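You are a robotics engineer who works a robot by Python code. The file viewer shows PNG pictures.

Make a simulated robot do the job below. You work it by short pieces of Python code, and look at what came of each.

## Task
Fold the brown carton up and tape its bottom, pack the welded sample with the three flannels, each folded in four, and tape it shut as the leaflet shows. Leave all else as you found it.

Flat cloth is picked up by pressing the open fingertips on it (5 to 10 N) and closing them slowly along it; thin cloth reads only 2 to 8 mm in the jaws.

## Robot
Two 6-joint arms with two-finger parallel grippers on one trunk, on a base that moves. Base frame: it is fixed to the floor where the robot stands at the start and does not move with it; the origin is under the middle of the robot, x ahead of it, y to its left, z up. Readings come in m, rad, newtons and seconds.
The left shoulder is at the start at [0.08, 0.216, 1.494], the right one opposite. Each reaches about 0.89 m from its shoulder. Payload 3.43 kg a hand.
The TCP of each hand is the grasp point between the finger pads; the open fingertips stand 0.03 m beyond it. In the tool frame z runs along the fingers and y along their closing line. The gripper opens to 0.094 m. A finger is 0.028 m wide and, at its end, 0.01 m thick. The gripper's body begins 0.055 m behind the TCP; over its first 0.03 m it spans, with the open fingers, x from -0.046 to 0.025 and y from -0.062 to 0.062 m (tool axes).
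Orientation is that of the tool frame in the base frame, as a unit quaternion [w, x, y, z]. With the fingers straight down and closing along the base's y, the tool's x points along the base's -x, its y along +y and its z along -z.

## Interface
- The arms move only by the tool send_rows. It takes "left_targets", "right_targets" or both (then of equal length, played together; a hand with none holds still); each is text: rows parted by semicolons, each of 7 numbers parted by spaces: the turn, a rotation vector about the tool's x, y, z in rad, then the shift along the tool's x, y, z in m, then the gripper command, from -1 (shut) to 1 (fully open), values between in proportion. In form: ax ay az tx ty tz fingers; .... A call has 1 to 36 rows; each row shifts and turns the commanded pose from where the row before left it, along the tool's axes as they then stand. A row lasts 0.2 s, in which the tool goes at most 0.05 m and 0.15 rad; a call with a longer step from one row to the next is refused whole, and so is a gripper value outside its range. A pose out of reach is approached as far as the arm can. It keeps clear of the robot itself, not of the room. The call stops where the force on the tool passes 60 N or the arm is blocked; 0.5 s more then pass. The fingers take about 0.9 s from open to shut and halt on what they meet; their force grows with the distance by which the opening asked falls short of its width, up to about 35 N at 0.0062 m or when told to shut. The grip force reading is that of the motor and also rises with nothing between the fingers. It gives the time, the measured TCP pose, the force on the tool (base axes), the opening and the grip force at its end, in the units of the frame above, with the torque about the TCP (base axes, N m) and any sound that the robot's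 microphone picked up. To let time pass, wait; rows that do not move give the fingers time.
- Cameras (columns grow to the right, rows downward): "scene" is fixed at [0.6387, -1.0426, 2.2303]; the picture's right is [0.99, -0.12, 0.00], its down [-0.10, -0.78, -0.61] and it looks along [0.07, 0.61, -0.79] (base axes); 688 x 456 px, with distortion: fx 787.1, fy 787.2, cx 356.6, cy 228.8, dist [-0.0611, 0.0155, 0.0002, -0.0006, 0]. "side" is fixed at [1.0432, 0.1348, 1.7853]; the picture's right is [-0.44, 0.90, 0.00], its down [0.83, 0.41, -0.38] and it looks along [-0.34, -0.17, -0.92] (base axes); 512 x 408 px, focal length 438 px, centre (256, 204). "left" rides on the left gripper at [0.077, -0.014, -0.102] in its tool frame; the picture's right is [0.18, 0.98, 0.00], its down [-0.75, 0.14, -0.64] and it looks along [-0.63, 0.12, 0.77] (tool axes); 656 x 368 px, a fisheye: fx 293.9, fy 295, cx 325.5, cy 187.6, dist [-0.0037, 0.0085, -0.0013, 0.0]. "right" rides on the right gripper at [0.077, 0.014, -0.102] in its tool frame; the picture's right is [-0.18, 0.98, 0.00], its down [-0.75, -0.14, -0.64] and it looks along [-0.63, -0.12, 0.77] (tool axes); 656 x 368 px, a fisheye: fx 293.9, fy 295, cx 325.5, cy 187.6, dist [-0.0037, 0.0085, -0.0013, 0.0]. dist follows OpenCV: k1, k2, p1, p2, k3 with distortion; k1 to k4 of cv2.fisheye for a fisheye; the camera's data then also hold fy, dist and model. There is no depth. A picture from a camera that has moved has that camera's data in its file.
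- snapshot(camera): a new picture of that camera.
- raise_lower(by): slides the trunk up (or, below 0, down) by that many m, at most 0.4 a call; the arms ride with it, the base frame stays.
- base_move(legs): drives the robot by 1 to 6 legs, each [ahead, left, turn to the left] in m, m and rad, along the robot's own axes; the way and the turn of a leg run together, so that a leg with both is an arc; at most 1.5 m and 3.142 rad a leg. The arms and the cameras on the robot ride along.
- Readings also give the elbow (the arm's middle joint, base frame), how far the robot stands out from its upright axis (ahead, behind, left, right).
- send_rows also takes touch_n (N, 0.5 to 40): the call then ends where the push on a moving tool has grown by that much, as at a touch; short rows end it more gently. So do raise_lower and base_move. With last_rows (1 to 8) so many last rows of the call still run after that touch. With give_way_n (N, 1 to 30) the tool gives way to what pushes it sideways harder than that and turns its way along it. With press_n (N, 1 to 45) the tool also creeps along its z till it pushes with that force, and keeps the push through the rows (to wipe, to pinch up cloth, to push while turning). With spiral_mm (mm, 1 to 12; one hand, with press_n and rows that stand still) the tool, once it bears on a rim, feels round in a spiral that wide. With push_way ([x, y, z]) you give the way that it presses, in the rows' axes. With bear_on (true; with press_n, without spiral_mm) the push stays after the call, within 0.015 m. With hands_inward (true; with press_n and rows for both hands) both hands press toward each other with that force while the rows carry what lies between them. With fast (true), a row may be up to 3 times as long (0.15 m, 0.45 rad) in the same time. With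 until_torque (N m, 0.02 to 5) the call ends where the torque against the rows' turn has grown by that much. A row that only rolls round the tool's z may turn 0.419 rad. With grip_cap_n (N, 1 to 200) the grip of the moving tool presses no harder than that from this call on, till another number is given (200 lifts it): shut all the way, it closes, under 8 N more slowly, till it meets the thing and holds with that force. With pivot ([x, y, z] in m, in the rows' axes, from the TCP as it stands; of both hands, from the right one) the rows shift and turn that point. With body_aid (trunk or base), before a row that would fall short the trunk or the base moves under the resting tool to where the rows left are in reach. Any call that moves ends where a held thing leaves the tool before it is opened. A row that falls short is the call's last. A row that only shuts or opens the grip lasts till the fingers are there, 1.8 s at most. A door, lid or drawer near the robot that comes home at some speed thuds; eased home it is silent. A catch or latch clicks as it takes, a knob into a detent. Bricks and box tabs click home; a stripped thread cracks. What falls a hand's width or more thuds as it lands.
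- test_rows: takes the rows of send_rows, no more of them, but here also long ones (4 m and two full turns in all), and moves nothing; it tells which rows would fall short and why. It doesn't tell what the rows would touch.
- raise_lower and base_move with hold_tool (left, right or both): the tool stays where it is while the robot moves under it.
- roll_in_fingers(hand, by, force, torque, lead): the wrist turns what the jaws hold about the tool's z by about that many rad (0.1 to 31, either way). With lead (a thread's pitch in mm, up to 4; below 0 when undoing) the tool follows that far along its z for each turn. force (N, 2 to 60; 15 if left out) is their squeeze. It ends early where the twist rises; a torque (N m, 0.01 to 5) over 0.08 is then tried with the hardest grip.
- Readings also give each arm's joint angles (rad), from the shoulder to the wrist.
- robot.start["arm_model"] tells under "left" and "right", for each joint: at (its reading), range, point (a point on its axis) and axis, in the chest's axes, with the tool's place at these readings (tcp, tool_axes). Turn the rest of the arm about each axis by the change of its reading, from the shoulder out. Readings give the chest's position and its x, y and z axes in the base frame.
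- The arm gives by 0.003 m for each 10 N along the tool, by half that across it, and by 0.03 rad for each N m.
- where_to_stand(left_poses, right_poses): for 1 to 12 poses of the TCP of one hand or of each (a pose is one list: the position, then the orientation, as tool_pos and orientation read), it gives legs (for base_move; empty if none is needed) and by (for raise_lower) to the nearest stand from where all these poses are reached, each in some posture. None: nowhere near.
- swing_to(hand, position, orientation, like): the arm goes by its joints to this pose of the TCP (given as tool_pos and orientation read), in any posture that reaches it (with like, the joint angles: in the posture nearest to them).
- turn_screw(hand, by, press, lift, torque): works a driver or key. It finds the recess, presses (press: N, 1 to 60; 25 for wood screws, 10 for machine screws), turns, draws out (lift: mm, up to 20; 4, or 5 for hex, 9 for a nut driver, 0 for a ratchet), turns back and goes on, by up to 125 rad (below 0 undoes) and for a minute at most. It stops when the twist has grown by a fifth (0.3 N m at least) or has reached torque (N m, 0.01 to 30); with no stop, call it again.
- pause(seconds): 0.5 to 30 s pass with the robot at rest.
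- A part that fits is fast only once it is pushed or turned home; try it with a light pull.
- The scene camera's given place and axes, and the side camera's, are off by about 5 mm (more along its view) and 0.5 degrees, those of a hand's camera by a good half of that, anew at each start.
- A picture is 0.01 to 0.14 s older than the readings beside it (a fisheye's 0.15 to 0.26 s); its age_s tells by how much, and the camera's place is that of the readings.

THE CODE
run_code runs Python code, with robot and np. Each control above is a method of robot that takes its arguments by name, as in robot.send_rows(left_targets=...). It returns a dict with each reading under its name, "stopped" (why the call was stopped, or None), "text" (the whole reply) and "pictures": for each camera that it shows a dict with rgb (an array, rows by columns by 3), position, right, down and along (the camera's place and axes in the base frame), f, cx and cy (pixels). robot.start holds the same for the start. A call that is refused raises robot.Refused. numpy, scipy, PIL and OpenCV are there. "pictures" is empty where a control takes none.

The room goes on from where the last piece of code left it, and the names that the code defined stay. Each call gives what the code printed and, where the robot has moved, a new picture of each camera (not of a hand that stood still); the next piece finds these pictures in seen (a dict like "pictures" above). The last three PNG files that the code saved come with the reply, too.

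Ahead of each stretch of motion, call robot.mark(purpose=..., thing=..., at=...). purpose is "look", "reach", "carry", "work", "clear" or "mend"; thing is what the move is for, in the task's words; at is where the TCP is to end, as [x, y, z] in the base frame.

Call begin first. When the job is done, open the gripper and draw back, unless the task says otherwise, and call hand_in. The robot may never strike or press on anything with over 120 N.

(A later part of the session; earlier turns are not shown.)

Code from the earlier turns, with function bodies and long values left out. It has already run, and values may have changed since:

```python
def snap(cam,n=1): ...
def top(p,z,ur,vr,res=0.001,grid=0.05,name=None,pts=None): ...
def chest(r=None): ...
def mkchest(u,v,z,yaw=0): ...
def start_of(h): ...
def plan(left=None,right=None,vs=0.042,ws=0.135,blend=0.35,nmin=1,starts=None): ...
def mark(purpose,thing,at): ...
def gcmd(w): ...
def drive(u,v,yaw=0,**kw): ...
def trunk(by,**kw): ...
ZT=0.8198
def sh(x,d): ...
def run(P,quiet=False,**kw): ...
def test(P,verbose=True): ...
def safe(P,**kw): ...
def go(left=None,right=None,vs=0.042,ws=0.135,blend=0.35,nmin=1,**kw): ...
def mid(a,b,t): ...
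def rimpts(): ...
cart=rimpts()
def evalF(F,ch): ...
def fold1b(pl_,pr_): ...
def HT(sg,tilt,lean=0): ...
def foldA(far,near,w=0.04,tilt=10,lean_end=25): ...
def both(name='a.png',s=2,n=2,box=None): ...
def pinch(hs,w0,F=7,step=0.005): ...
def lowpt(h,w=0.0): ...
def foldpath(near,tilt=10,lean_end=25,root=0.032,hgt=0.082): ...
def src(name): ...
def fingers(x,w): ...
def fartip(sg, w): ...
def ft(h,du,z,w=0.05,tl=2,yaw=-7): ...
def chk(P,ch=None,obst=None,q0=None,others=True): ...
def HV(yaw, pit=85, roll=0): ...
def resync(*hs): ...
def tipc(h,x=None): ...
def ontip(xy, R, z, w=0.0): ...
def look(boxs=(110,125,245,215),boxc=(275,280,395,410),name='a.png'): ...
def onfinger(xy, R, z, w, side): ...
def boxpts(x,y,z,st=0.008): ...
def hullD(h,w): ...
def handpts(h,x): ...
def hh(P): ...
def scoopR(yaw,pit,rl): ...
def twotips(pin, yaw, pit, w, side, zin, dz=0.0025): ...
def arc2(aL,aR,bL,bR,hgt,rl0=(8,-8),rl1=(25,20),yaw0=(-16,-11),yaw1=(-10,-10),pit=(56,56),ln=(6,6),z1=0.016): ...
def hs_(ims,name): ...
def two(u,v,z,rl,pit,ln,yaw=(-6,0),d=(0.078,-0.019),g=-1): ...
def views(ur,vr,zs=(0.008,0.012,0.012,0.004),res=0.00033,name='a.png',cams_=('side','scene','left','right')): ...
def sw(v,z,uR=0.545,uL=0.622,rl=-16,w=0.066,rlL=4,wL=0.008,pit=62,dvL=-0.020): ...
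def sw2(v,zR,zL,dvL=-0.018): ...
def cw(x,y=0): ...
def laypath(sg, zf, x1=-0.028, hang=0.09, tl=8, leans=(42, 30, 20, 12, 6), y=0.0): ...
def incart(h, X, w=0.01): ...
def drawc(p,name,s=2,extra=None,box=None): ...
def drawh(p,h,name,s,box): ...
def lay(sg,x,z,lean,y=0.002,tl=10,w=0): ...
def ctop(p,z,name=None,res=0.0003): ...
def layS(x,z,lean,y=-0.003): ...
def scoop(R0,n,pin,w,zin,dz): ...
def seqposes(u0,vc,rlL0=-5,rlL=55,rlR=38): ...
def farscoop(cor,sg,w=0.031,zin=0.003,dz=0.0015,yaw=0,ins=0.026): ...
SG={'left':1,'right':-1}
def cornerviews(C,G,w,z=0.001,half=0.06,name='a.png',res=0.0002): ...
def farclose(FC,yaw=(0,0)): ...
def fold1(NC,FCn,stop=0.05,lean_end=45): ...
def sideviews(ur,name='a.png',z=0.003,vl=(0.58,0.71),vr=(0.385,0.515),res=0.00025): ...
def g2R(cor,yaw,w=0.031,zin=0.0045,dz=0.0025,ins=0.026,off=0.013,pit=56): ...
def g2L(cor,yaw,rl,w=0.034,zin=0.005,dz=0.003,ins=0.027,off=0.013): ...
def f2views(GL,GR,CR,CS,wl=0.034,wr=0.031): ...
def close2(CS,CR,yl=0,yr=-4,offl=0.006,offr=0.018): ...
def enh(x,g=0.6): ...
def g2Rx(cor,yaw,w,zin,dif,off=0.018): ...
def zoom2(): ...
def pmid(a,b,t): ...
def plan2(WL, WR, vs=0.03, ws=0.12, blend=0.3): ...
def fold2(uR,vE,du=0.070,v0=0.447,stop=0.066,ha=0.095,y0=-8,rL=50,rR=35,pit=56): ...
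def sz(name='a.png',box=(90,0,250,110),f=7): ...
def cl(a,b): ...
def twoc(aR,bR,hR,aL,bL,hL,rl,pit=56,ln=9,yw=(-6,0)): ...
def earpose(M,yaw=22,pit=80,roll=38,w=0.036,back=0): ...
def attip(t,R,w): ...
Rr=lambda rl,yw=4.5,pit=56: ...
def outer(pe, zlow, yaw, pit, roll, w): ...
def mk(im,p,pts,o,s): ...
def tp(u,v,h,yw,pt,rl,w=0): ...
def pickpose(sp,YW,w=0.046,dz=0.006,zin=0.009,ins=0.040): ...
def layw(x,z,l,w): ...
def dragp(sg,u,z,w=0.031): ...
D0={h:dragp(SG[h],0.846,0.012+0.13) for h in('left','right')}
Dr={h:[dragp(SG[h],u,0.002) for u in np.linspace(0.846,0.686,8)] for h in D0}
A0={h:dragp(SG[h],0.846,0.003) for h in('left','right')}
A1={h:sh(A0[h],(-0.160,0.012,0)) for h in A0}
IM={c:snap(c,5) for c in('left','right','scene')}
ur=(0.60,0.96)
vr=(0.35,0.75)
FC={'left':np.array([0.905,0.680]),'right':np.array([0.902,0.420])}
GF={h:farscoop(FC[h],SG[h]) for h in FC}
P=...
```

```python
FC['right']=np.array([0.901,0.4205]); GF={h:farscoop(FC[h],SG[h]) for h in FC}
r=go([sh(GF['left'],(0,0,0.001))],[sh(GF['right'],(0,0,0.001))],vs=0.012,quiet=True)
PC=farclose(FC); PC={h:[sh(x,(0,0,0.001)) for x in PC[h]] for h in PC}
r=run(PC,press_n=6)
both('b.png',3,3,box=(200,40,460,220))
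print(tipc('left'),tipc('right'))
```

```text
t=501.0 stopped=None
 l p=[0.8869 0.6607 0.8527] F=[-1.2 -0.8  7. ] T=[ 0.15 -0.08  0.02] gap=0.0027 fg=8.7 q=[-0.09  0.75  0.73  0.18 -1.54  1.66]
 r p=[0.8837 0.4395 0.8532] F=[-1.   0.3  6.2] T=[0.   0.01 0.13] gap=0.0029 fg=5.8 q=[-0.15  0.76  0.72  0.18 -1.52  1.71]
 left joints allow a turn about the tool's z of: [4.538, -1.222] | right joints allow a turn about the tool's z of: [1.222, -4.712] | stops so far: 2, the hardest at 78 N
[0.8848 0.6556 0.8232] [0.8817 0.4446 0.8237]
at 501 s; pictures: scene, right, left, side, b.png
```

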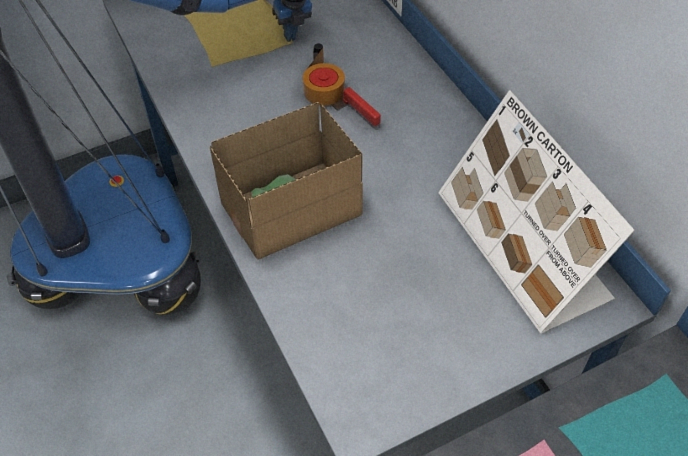

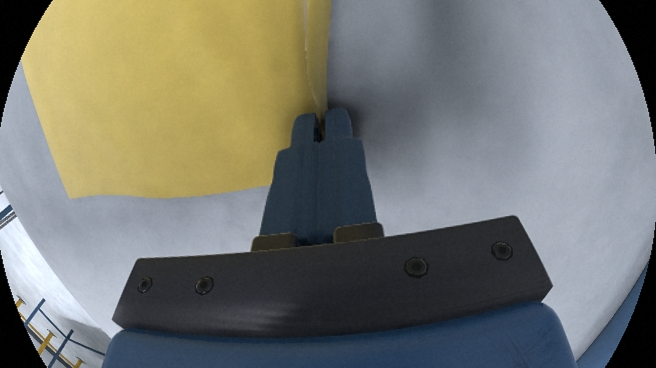

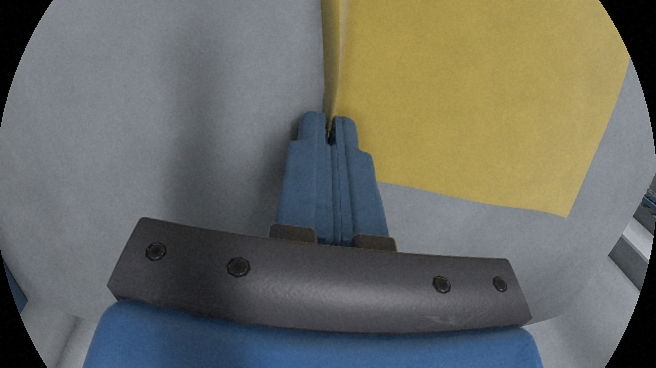

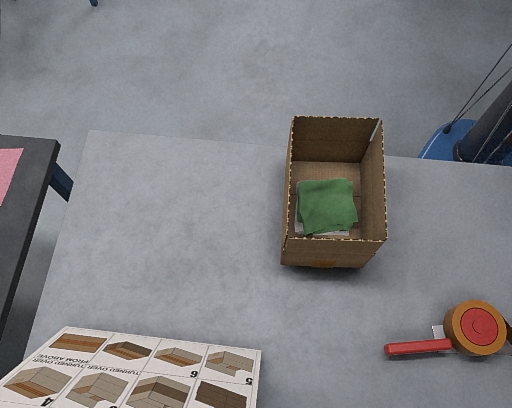

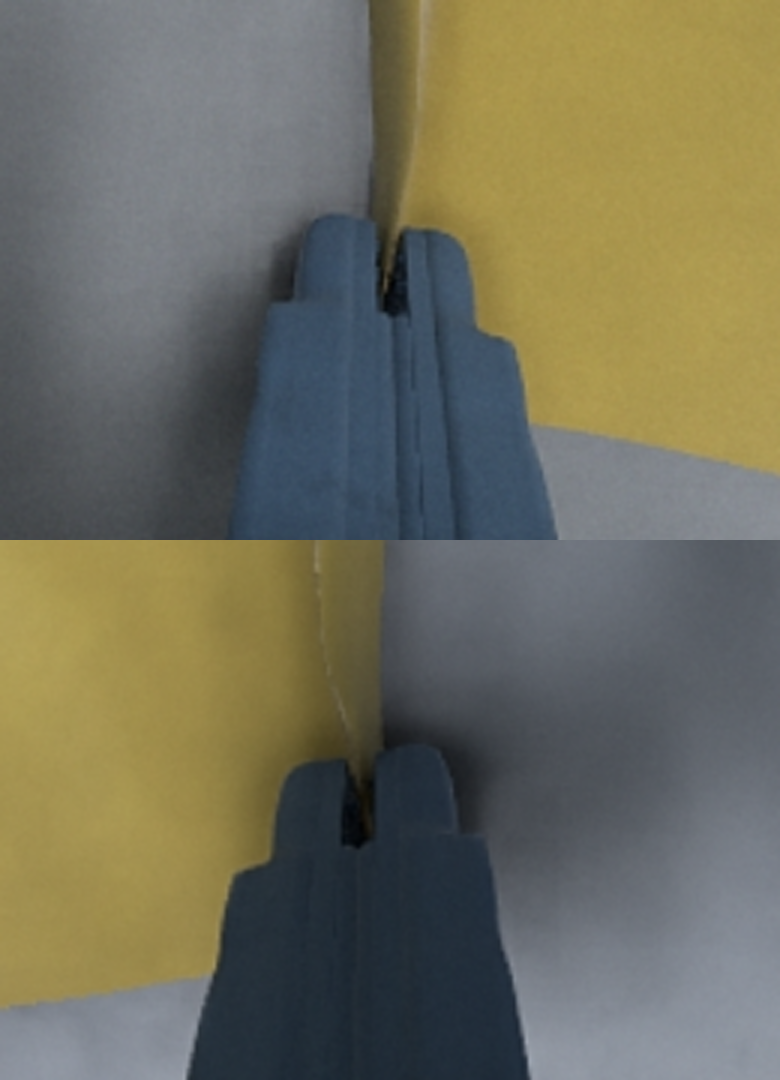

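```python
hs_([top(snap('left',3),ZT+0.001,(0.61,0.72),(0.63,0.73),0.00025,0.01),top(snap('right',3),ZT+0.001,(0.61,0.72),(0.39,0.49),0.00025,0.01)],'a.png')
resync()
NC={'left':np.array([0.650,0.691]),'right':np.array([0.645,0.432])}
W=fold1(NC,FC)
P=plan(W['left'],W['right'],vs=0.024,ws=0.12); chk(P,chest(),cart); print(len(P['left']),hh(P).min()); print(test(P))
```

```text
left mar [1.61 0.78 0.48 2.69 0.29 1.07]  min|q6| 0.89 maxdq 0.21 Dmax 0.649 end [-0.26 -0.37  2.05 -0.09 -0.89  1.93] | carton 0.601@5 mast 0.059 lowest 0.0076
right mar [1.41 0.82 0.5  2.61 0.3  0.83]  min|q6| 0.93 maxdq 0.22 Dmax 0.650 end [-0.46 -0.33  2.02 -0.25 -0.93  2.17] | carton 0.321@4 mast 0.061 lowest 0.0081
arms 0.038@13 of 14 (end 0.038)
14 0.05
TEST: every row is in reach
True
at 501 s; pictures: scene, side, a.png
```

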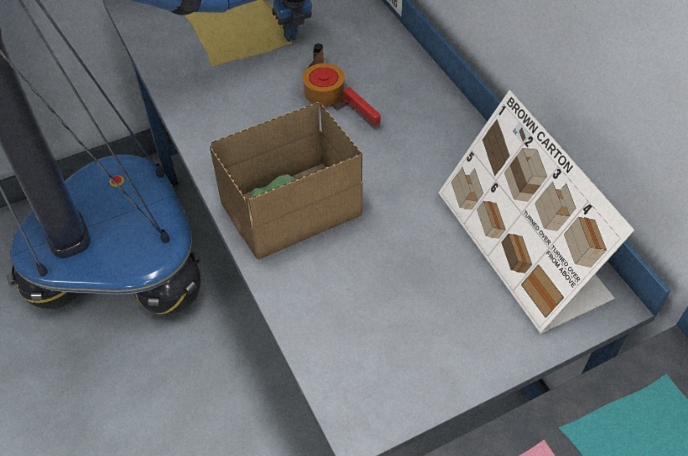

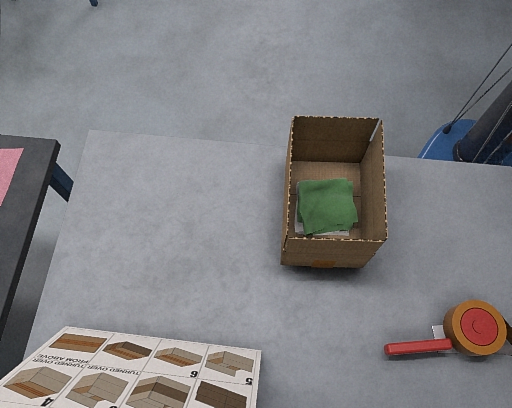

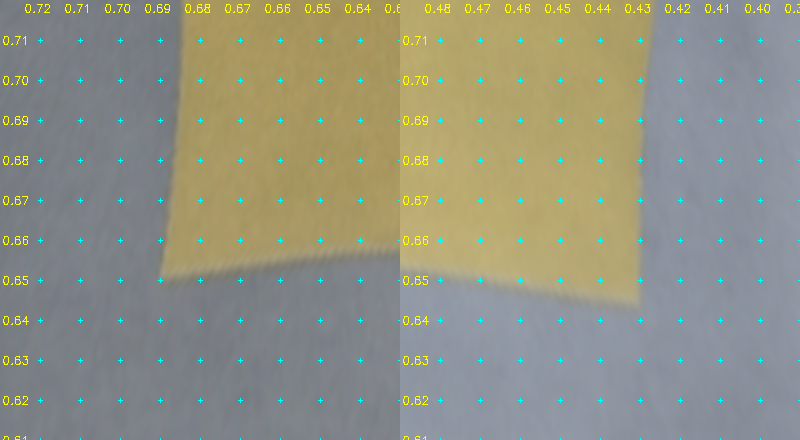

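```python
NC={'left':np.array([0.652,0.6935]),'right':np.array([0.646,0.434])}
W=fold1(NC,FC)
P=plan(W['left'],W['right'],vs=0.022,ws=0.12)
mark('work','yellow flannel',W['right'][-1][0])
r=safe(P)
IM={c:snap(c,5) for c in('left','right','scene')}
ur=(0.61,0.82)
hs_([top(IM['left'],ZT+0.003,ur,(0.59,0.72),0.00025,0.01),top(IM['right'],ZT+0.003,ur,(0.40,0.53),0.00025,0.01)],'a.png')
both('b.png',2,2); sz('c.png',(160,0,320,110))
```

```text
t=504.6 stopped=None
 l p=[0.6802 0.6692 0.8607] F=[-0.1 -0.5  0.4] T=[0.02 0.09 0.06] gap=0.0027 fg=9.7 q=[-0.26 -0.37  2.04 -0.09 -0.87  1.94] dev=[-0.5 -0.7 -3. ] 0.006
 r p=[0.6739 0.4512 0.8609] F=[-0.4  0.3  1. ] T=[ 0.07  0.12 -0.03] gap=0.0027 fg=5.4 q=[-0.46 -0.33  2.02 -0.24 -0.92  2.16] dev=[-0.9 -0.4 -2.8] 0.009
 left joints allow a turn about the tool's z of: [4.887, -1.047] | right joints allow a turn about the tool's z of: [0.698, -5.061] | stops so far: 2, the hardest at 78 N
at 505 s; pictures: scene, right, left, side, a.png, b.png, c.png
```

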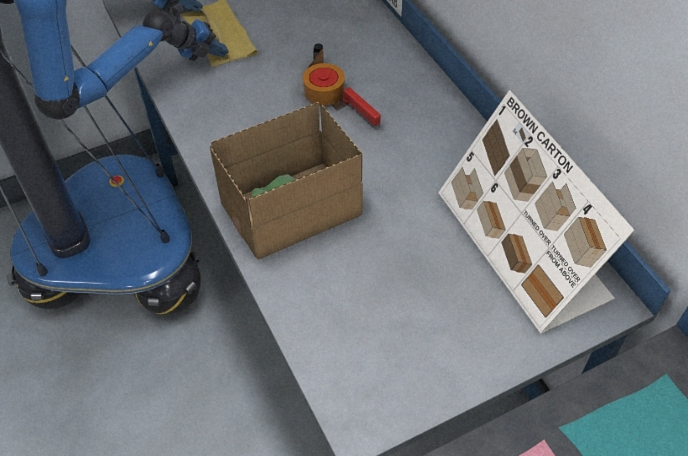

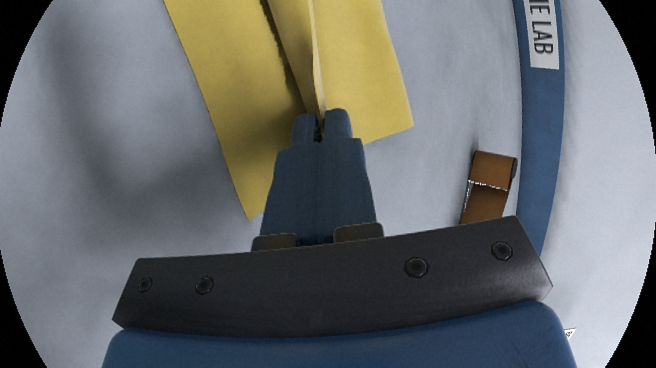

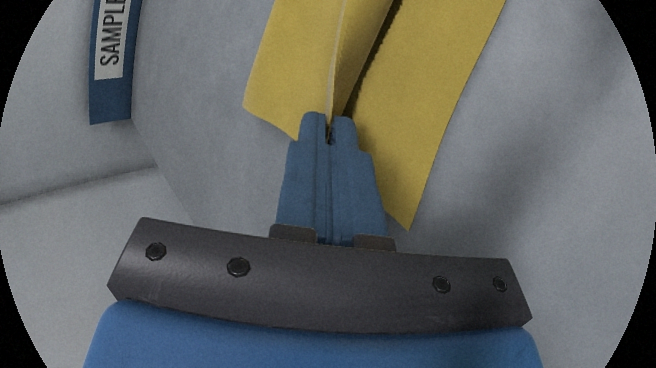

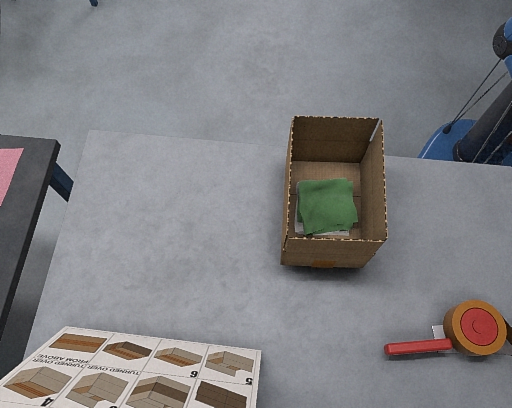

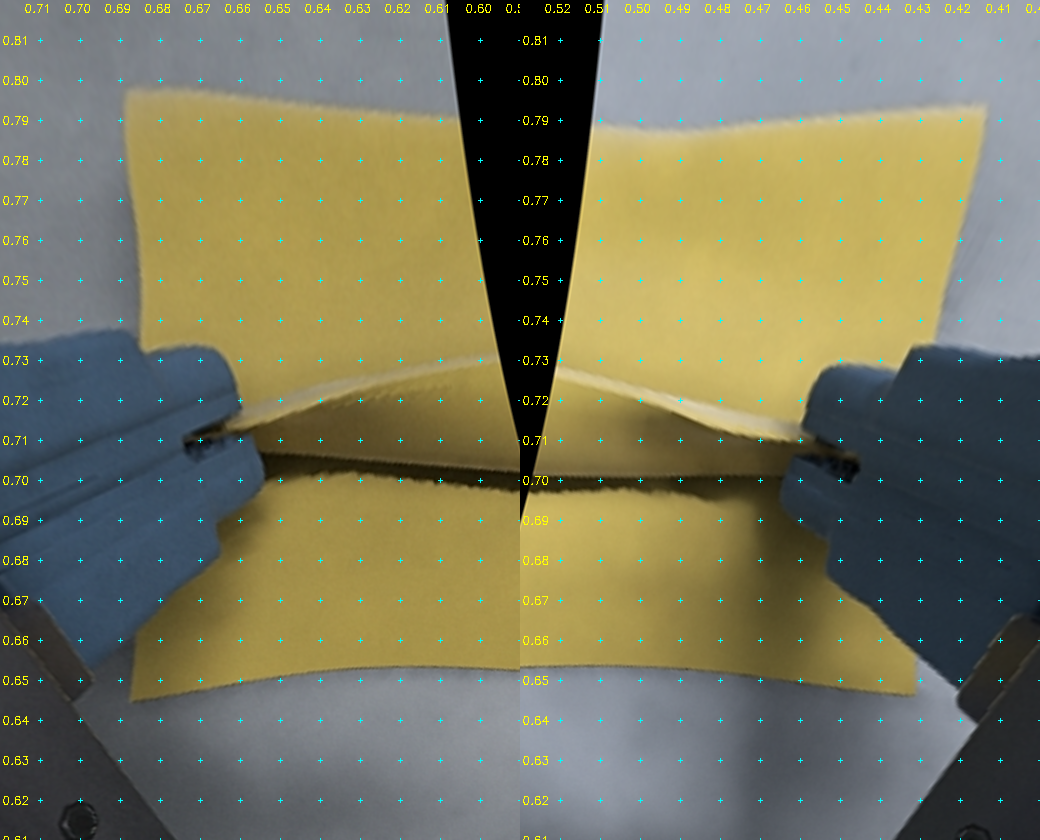

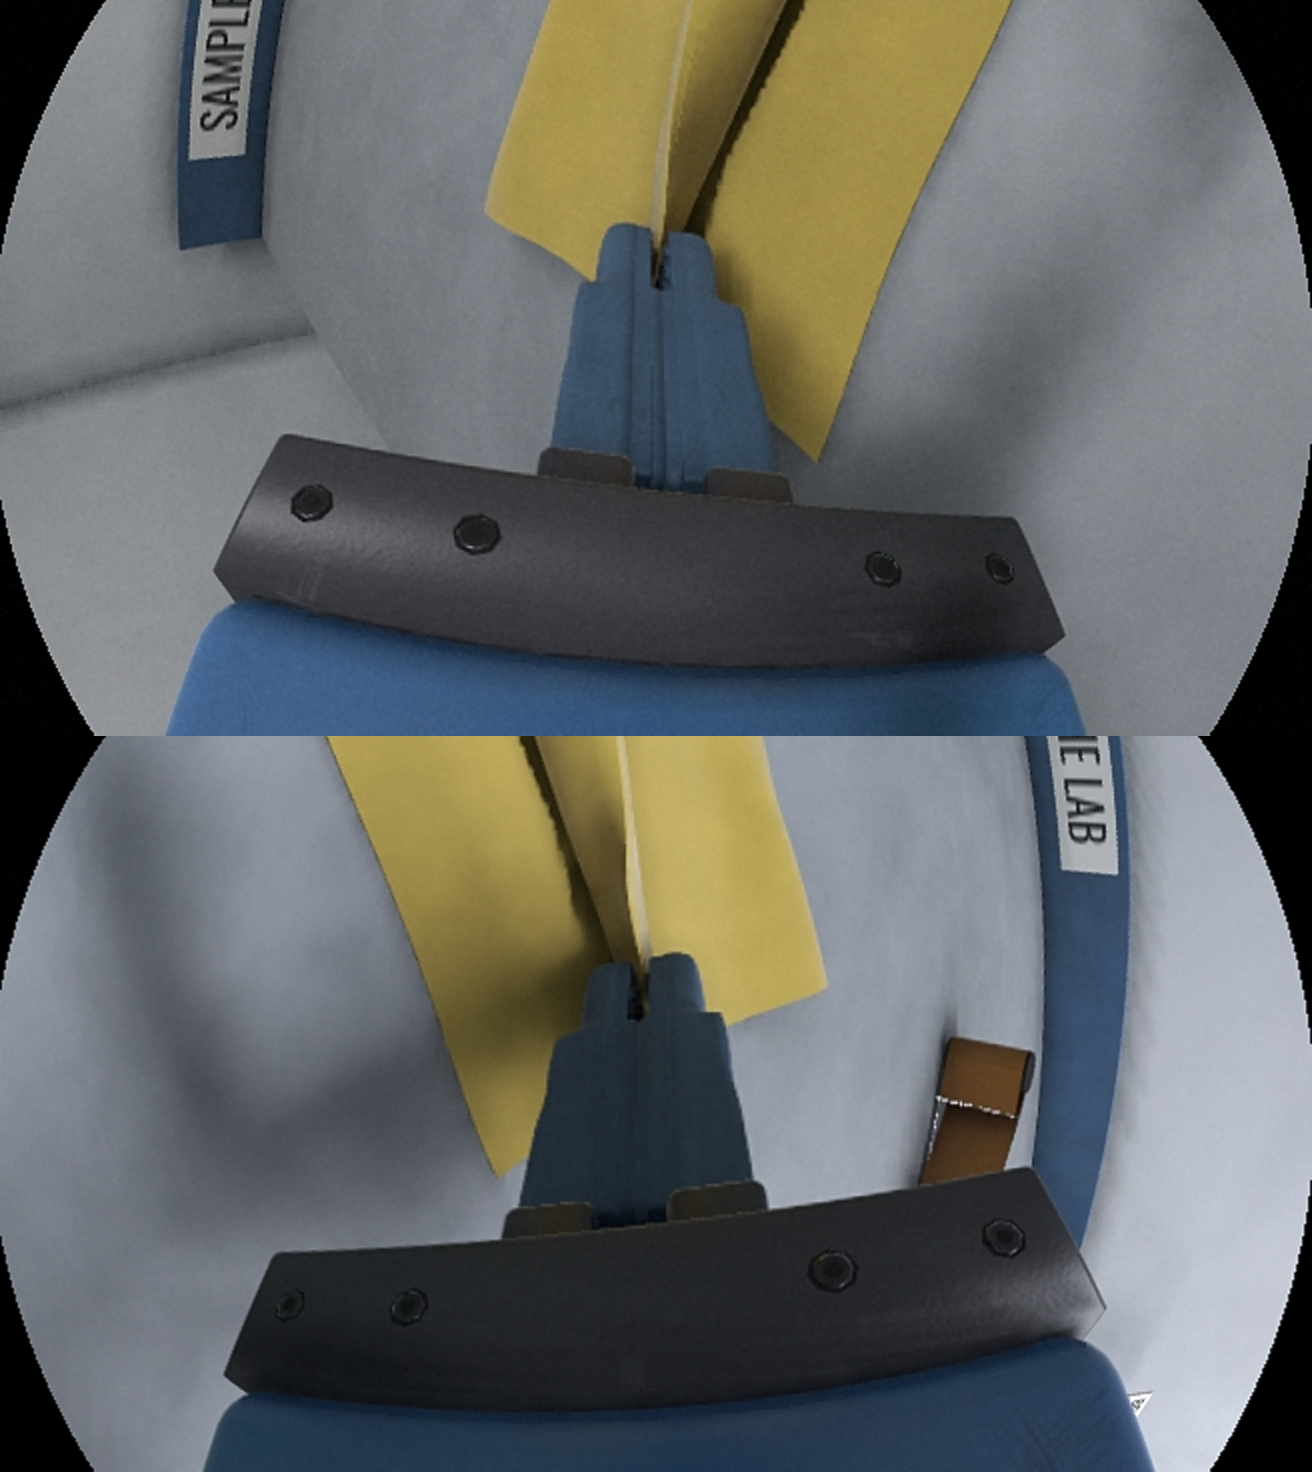

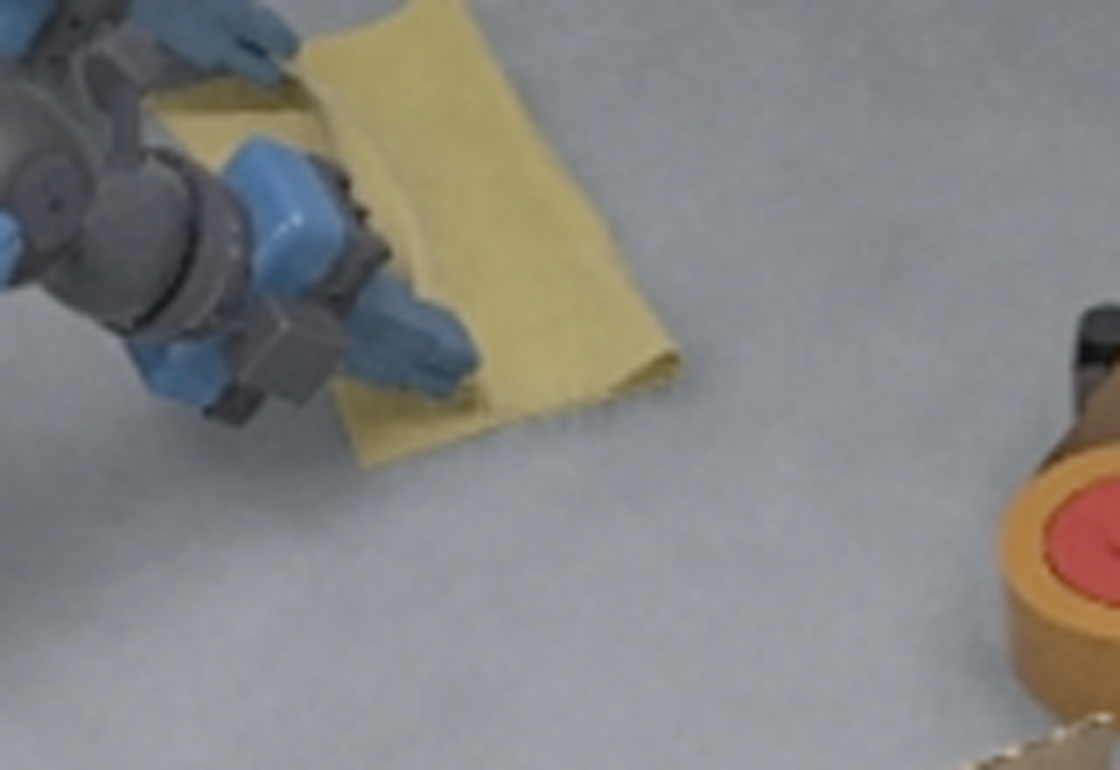

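```python
E={h:sh(W[h][-1],(-0.020,SG[h]*0.001,0.006)) for h in W}
r=go([E['left']],[E['right']],vs=0.008)
IM={c:snap(c,5) for c in('left','right','scene')}
hs_([top(IM['left'],ZT+0.003,ur,(0.59,0.72),0.00025,0.01),top(IM['right'],ZT+0.003,ur,(0.40,0.53),0.00025,0.01)],'a.png')
sz('c.png',(160,0,320,110)); top(IM['scene'],ZT+0.004,(0.60,0.82),(0.38,0.72),0.0004,0.02,'b.png')
```

```text
t=505.9 stopped=None
 l p=[0.6599 0.6699 0.8669] F=[-0.2 -1.5 -1. ] T=[-0.05 -0.05  0.09] gap=0.0027 fg=9.3 q=[-0.28 -0.43  2.1  -0.11 -0.87  1.96] dev=[-0.9 -1.  -2.8] 0.006
 r p=[0.6536 0.4501 0.8664] F=[-0.4  2.  -0.1] T=[ 0.   -0.04 -0.01] gap=0.0027 fg=5.2 q=[-0.5  -0.38  2.07 -0.28 -0.94  2.22] dev=[-1.2 -0.5 -3.3] 0.004
 left joints allow a turn about the tool's z of: [4.887, -1.047] | right joints allow a turn about the tool's z of: [0.698, -5.236] | stops so far: 2, the hardest at 78 N
at 506 s; pictures: scene, right, left, side, a.png, c.png, b.png
```

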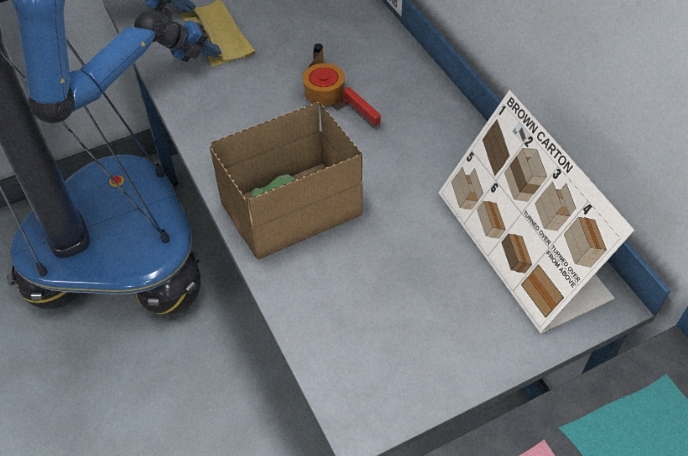

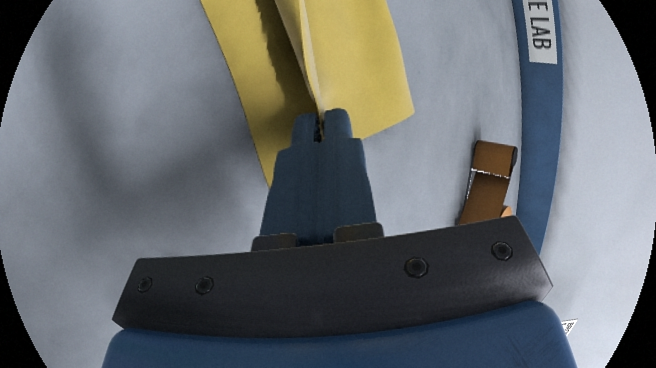

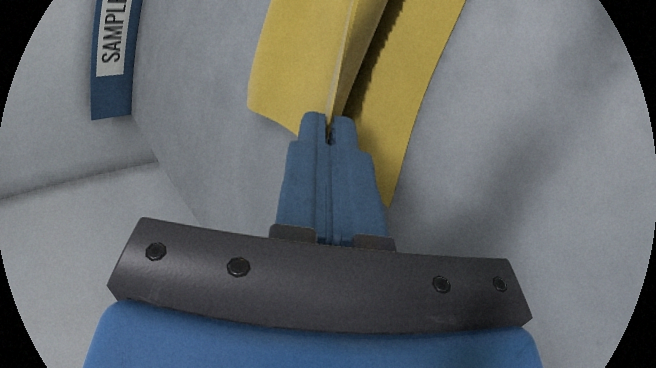

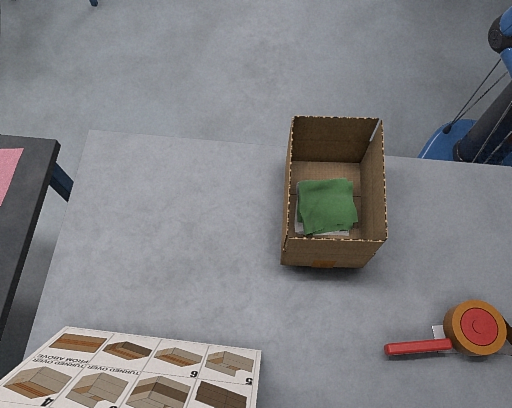

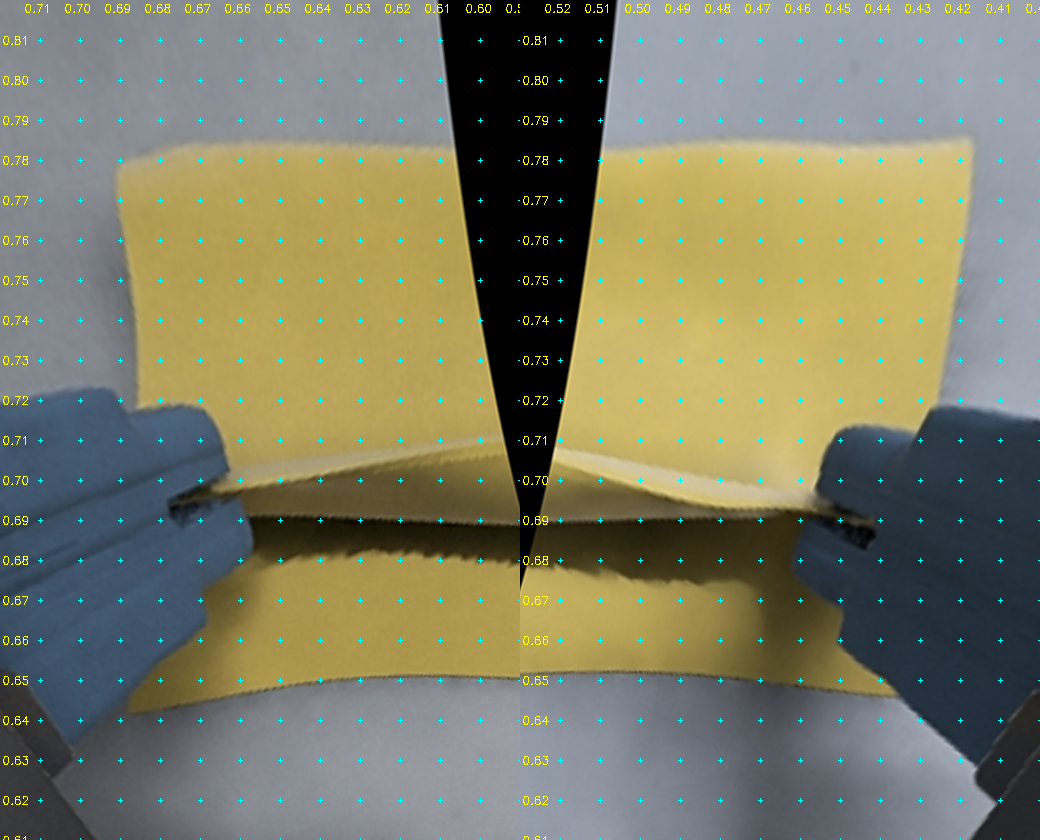

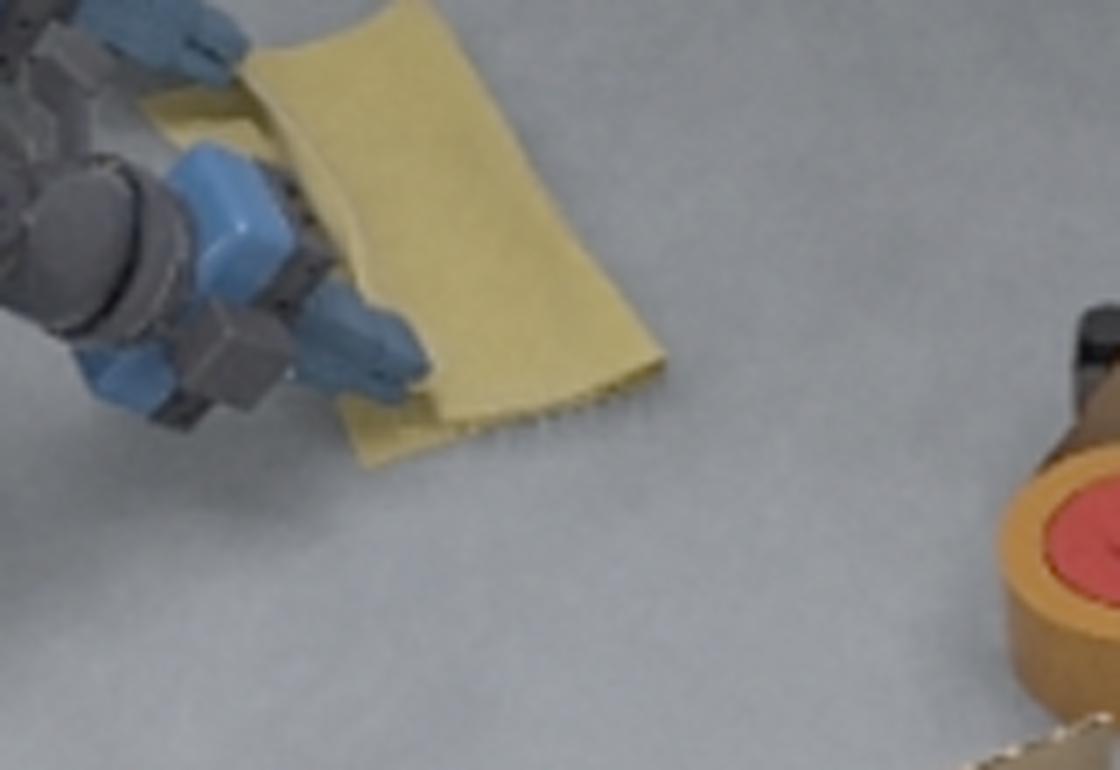

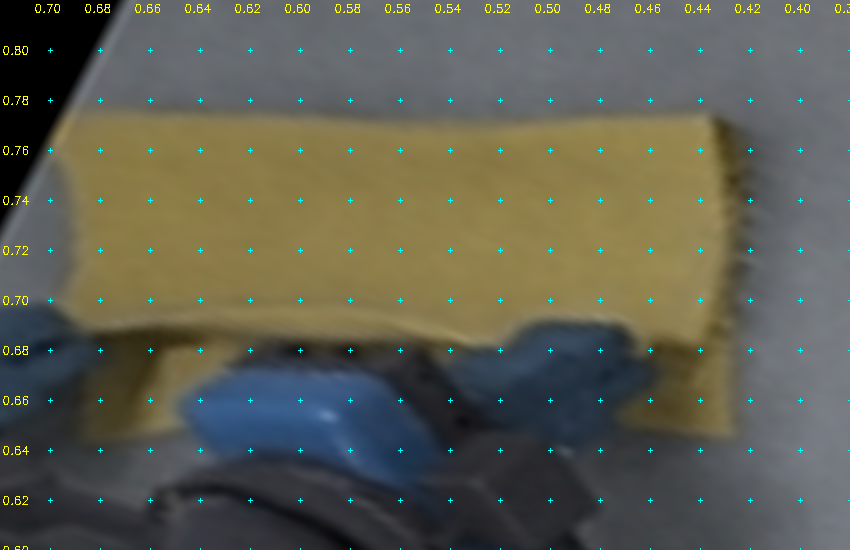

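```python
PP={}
for h in('left','right'):
    e=E[h]; W0=[(e[0]+[-0.001,0,-0.001],e[1],gcmd(0.016))]*3
    Wd=[(e[0]+[-0.022,0,0.004],e[1],gcmd(0.02)),(e[0]+[-0.036,0,0.024],e[1],gcmd(0.028))]
    PP[h]=(W0,Wd)
P=plan(PP['left'][1],PP['right'][1],vs=0.014,starts={h:PP[h][0][-1] for h in PP})
P={h:PP[h][0]+P[h] for h in P}; chk(P,chest(),cart)
mark('clear','yellow flannel',P['right'][-1][0])
r=safe(P)
IM={c:snap(c,5) for c in('left','right','scene')}
hs_([top(IM['left'],ZT+0.003,ur,(0.59,0.72),0.00025,0.01),top(IM['right'],ZT+0.003,ur,(0.40,0.53),0.00025,0.01)],'a.png')
sz('c.png',(160,0,320,110)); top(IM['scene'],ZT+0.004,(0.60,0.82),(0.38,0.72),0.0004,0.02,'b.png')
```

```text
left mar [1.54 0.63 0.33 2.72 1.08 0.99]  min|q6| 0.88 maxdq 0.04 Dmax 0.403 end [-0.33 -0.52  2.24 -0.14 -0.93  2.01] | carton 0.607@0 mast 0.074 lowest 0.0162
right mar [1.27 0.68 0.36 2.51 0.99 0.7 ]  min|q6| 0.94 maxdq 0.04 Dmax 0.411 end [-0.59 -0.47  2.21 -0.35 -1.01  2.3 ] | carton 0.342@7 mast 0.072 lowest 0.0162
arms 0.040@0 of 8 (end 0.040)
t=508.3 stopped=None
 l p=[0.624  0.6696 0.8908] F=[-1.2 -0.4  0.1] T=[ 0.17 -0.33  0.04] gap=0.0286 fg=0.0 q=[-0.34 -0.52  2.23 -0.16 -0.92  2.04] dev=[-0.8 -1.3 -2.9] 0.006
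 r p=[0.618  0.4497 0.8909] F=[-0.4 -0.  -1. ] T=[ 0.11 -0.05  0.  ] gap=0.0286 fg=0.0 q=[-0.59 -0.47  2.2  -0.35 -1.01  2.3 ] dev=[-0.8 -0.9 -2.8] 0.004
 left joints allow a turn about the tool's z of: [5.061, -0.873] | right joints allow a turn about the tool's z of: [0.698, -5.236] | stops so far: 2, the hardest at 78 N
at 508 s; pictures: scene, right, left, side, a.png, c.png, b.png
```

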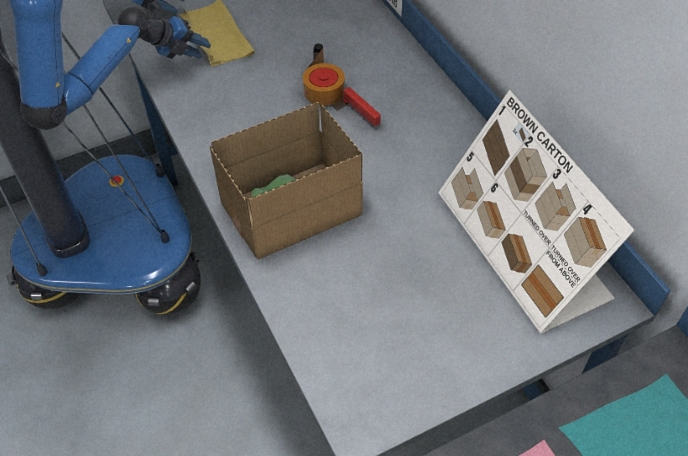

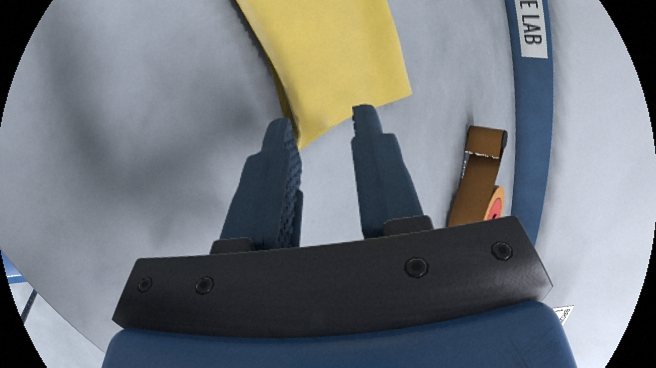

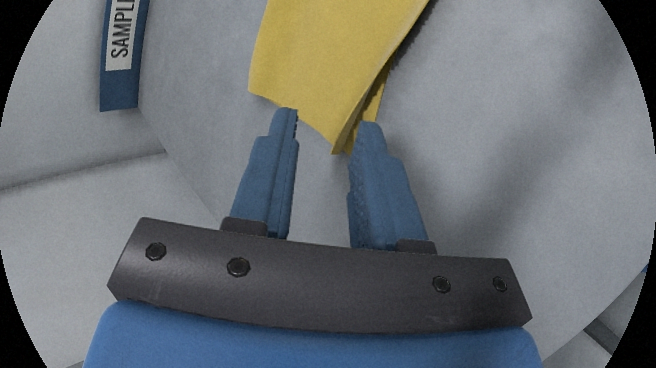

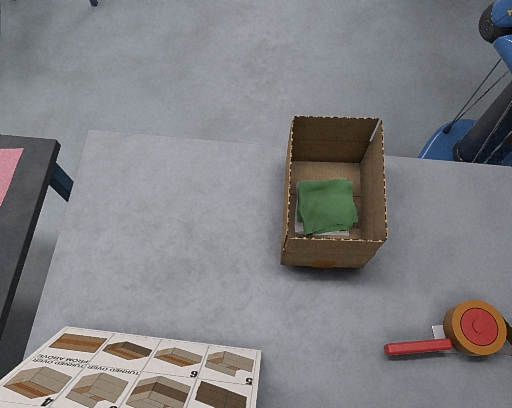

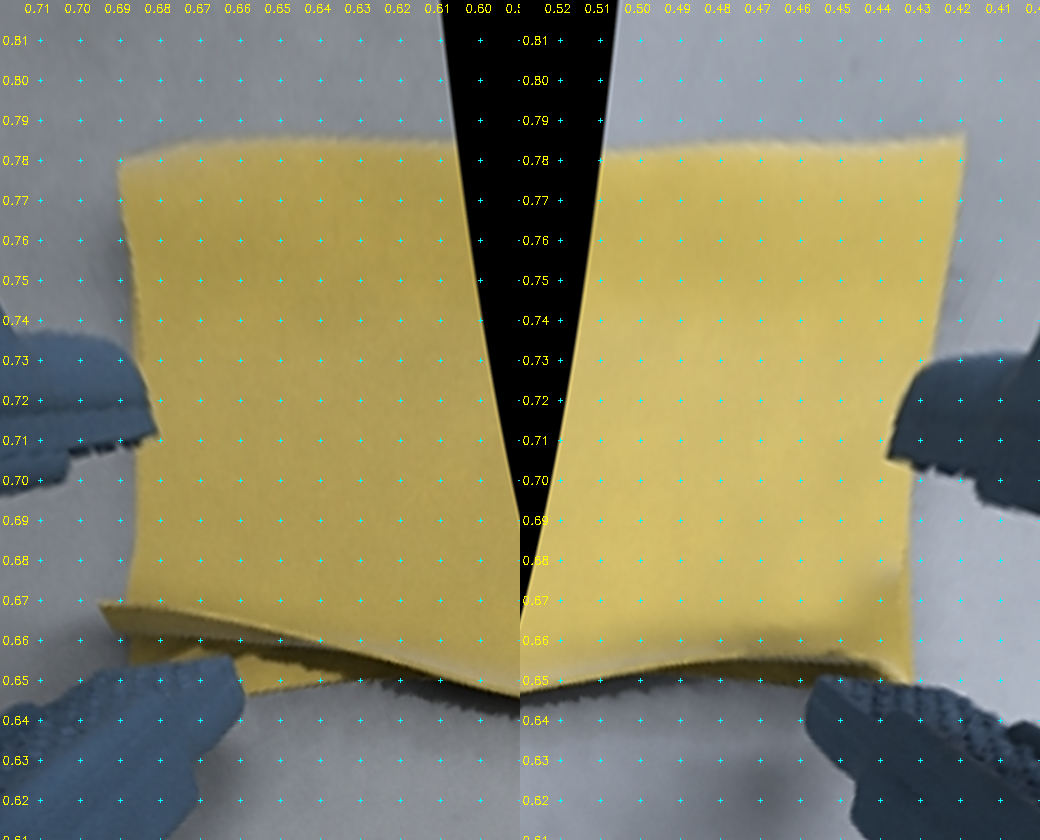

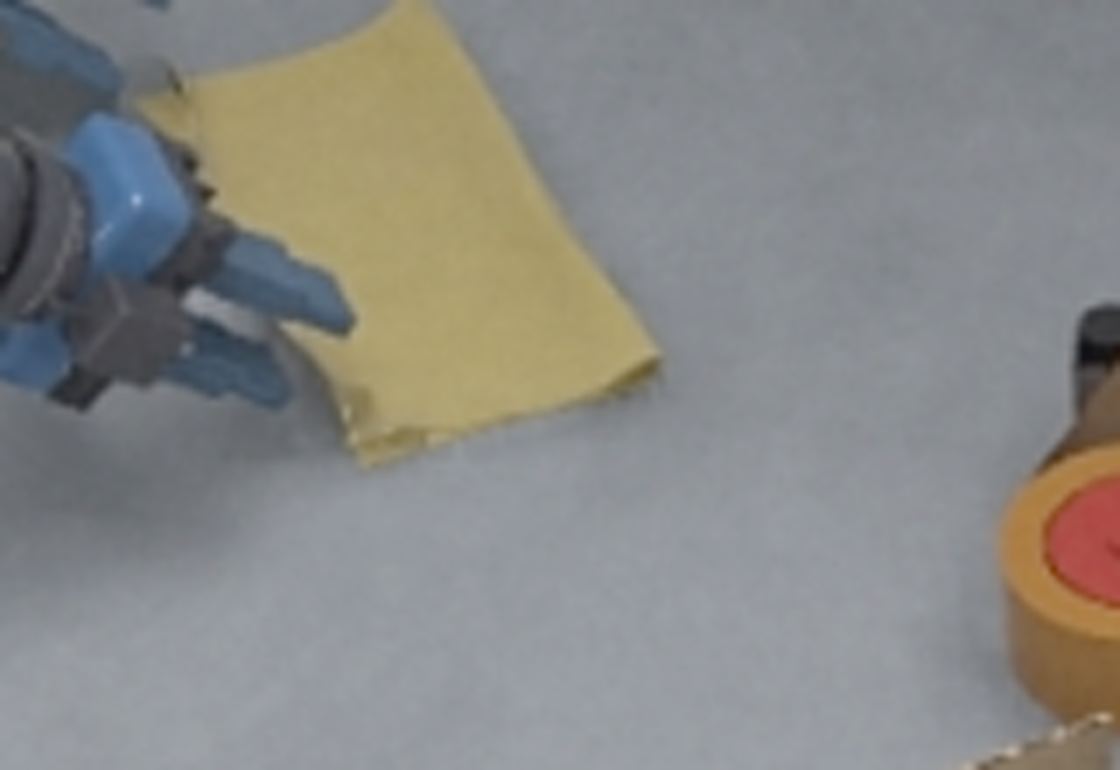

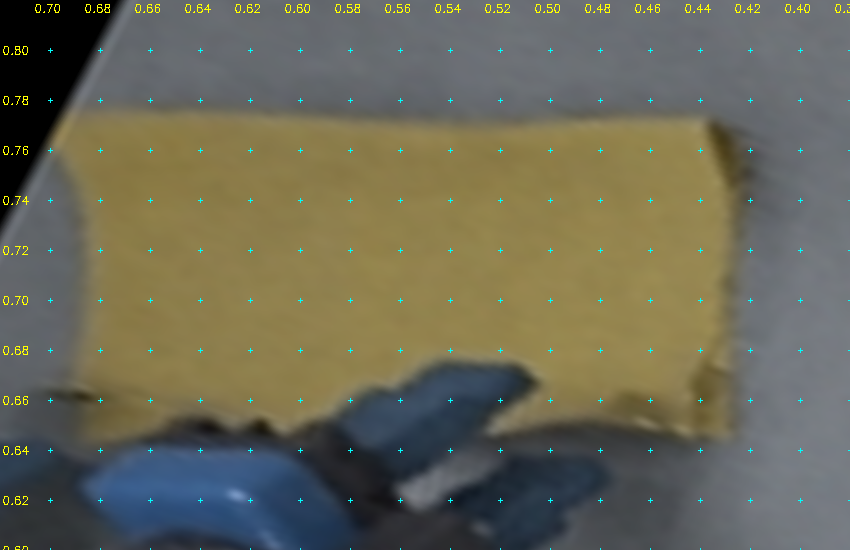

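```python
CS=np.array([0.7735,0.422]); CR=np.array([0.646,0.431])
GL=g2L(CS,0,3,off=0.006); GR=g2Rx(CR,-3,0.033,0.0046,0.0021,off=0.021)
print(hh({'left':[GL,g2L(CS,0,3,0.013,dz=0.002,off=0.006)],'right':[GR,g2Rx(CR,-3,0.013,0.0046,0.0018,off=0.021)]}))
chk({'left':[GL],'right':[GR]},mkchest(0.229,0.596,1.357,0),cart)
mark('reach','yellow flannel',GR[0])
r=drive(0.229,0.596,0.0)
HL=sh(GL,(0,0,0.022)); HR=sh(GR,(0,0,0.018))
cL=start_of('left'); cR=start_of('right')
WL_=[(np.array([0.70,0.66,0.925]),mid(cL[1],HL[1],0.5),gcmd(0.032)),sh(HL,(0,0.06,0.03)),HL]
WR_=[(np.array([0.615,0.47,0.91]),mid(cR[1],HR[1],0.55),gcmd(0.032)),sh(HR,(-0.012,0,0.012)),HR]
P=plan(WL_,WR_,vs=0.035,ws=0.135); chk(P,chest(),cart); print(hh(P)); print(test(P))
```

```text
[0.03  0.023]
left mar [1.2  1.33 0.56 2.77 0.55 0.78]  min|q6| 1.46 maxdq 0.00 Dmax 0.672 end [-0.67  0.83  0.59  0.09 -1.46  2.23] | carton 0.354@0 mast 0.076 lowest 0.0022
right mar [1.65 0.84 0.49 2.75 0.83 2.7 ]  min|q6| 1.18 maxdq 0.00 Dmax 0.412 end [-0.22 -0.31  2.07 -0.11 -1.18  0.3 ] | carton 0.386@0 mast 0.064 lowest 0.0025
arms 0.015@0 of 1 (end 0.015)
t=510.0 stopped=None
 l p=[0.6156 0.7326 0.8906] F=[1.2 0.9 0.4] T=[-0.    0.02 -0.03] gap=0.0286 fg=0.0 q=[-0.34 -0.53  2.23 -0.16 -0.91  2.04]
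 r p=[0.6112 0.5122 0.8909] F=[-1.1  0.6  0. ] T=[ 0.07 -0.07  0.02] gap=0.0286 fg=0.0 q=[-0.59 -0.47  2.2  -0.35 -1.01  2.3 ]
 stops so far: 2, the hardest at 78 N
base (array([0.2312, 0.5935]), np.float64(-0.0034880703729179285)) [0.2305 0.5969 1.3593]
left mar [1.2  0.67 0.33 2.71 0.18 0.77]  min|q6| 0.99 maxdq 0.20 Dmax 0.663 end [-0.67  0.8   0.71  0.09 -1.55  2.24] | carton 0.353@14 mast 0.061 lowest 0.0242
right mar [1.29 0.68 0.28 2.53 0.75 0.76]  min|q6| 1.01 maxdq 0.18 Dmax 0.398 end [-0.22 -0.31  2.12 -0.11 -1.23  0.3 ] | carton 0.386@14 mast 0.064 lowest 0.0205
arms 0.015@14 of 15 (end 0.015)
[0.051 0.042 0.058 0.077 0.078 0.085 0.074 0.067 0.058 0.044 0.044 0.049 0.044 0.038 0.029]
TEST: every row is in reach
True
at 510 s; pictures: scene, right, left, side
```

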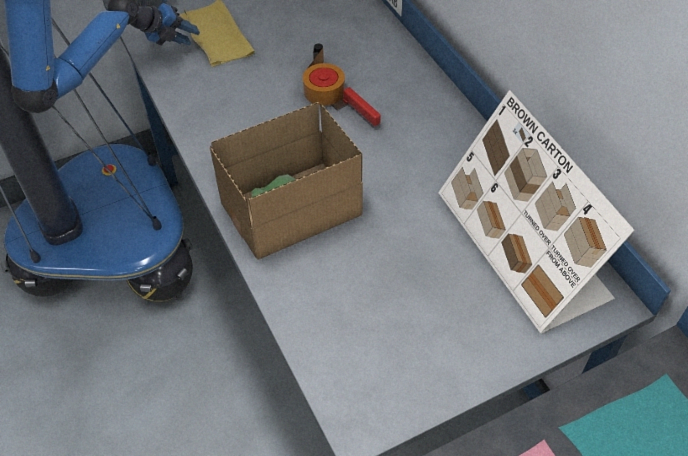

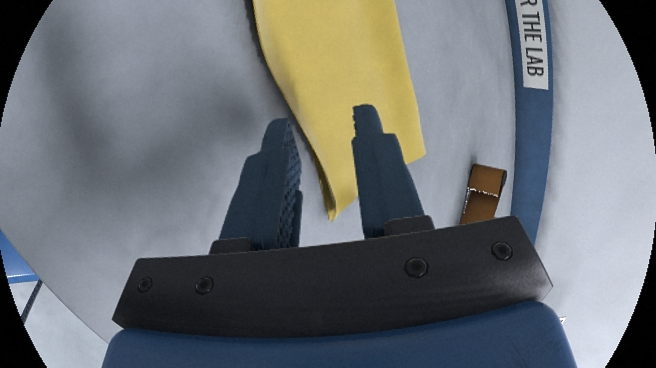

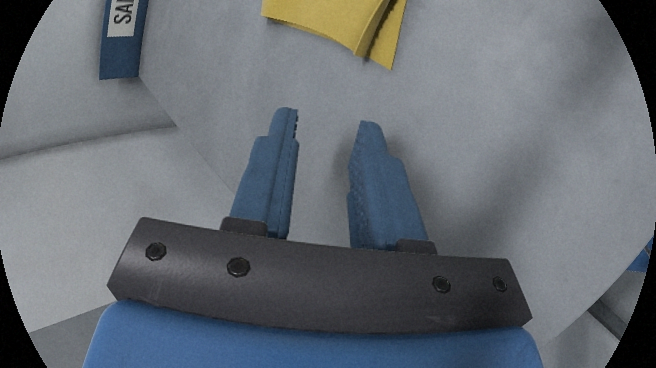

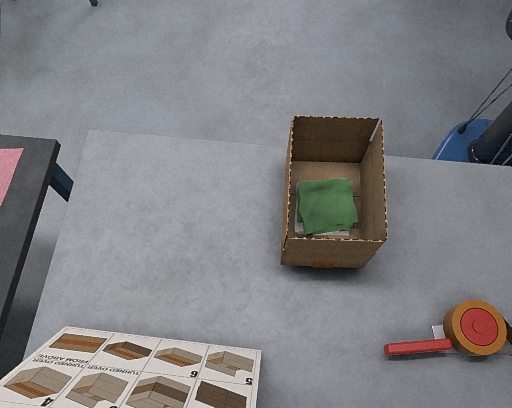

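```python
r=run(P)
f2views(GL,GR,CR,CS,wr=0.033)
both('b.png',2,2)
```

```text
t=513.5 stopped=None
 l p=[0.7656 0.4281 0.8765] F=[-0.9 -0.2 -0.4] T=[ 0.13 -0.24 -0.02] gap=0.0347 fg=0.2 q=[-0.67  0.8   0.72  0.09 -1.55  2.24] dev=[-0.2 -1.5  0.5] 0.002
 r p=[0.6625 0.4372 0.8741] F=[-0.5 -0.2  1.4] T=[0.1  0.09 0.08] gap=0.0317 fg=0.1 q=[-0.22 -0.31  2.12 -0.11 -1.23  0.3 ] dev=[ 0.2 -1.   0.1] 0.004
 left joints allow a turn about the tool's z of: [5.236, -0.698] | right joints allow a turn about the tool's z of: [2.618, -3.316] | stops so far: 2, the hardest at 78 N
at 514 s; pictures: scene, right, left, side, a.png, b.png
```

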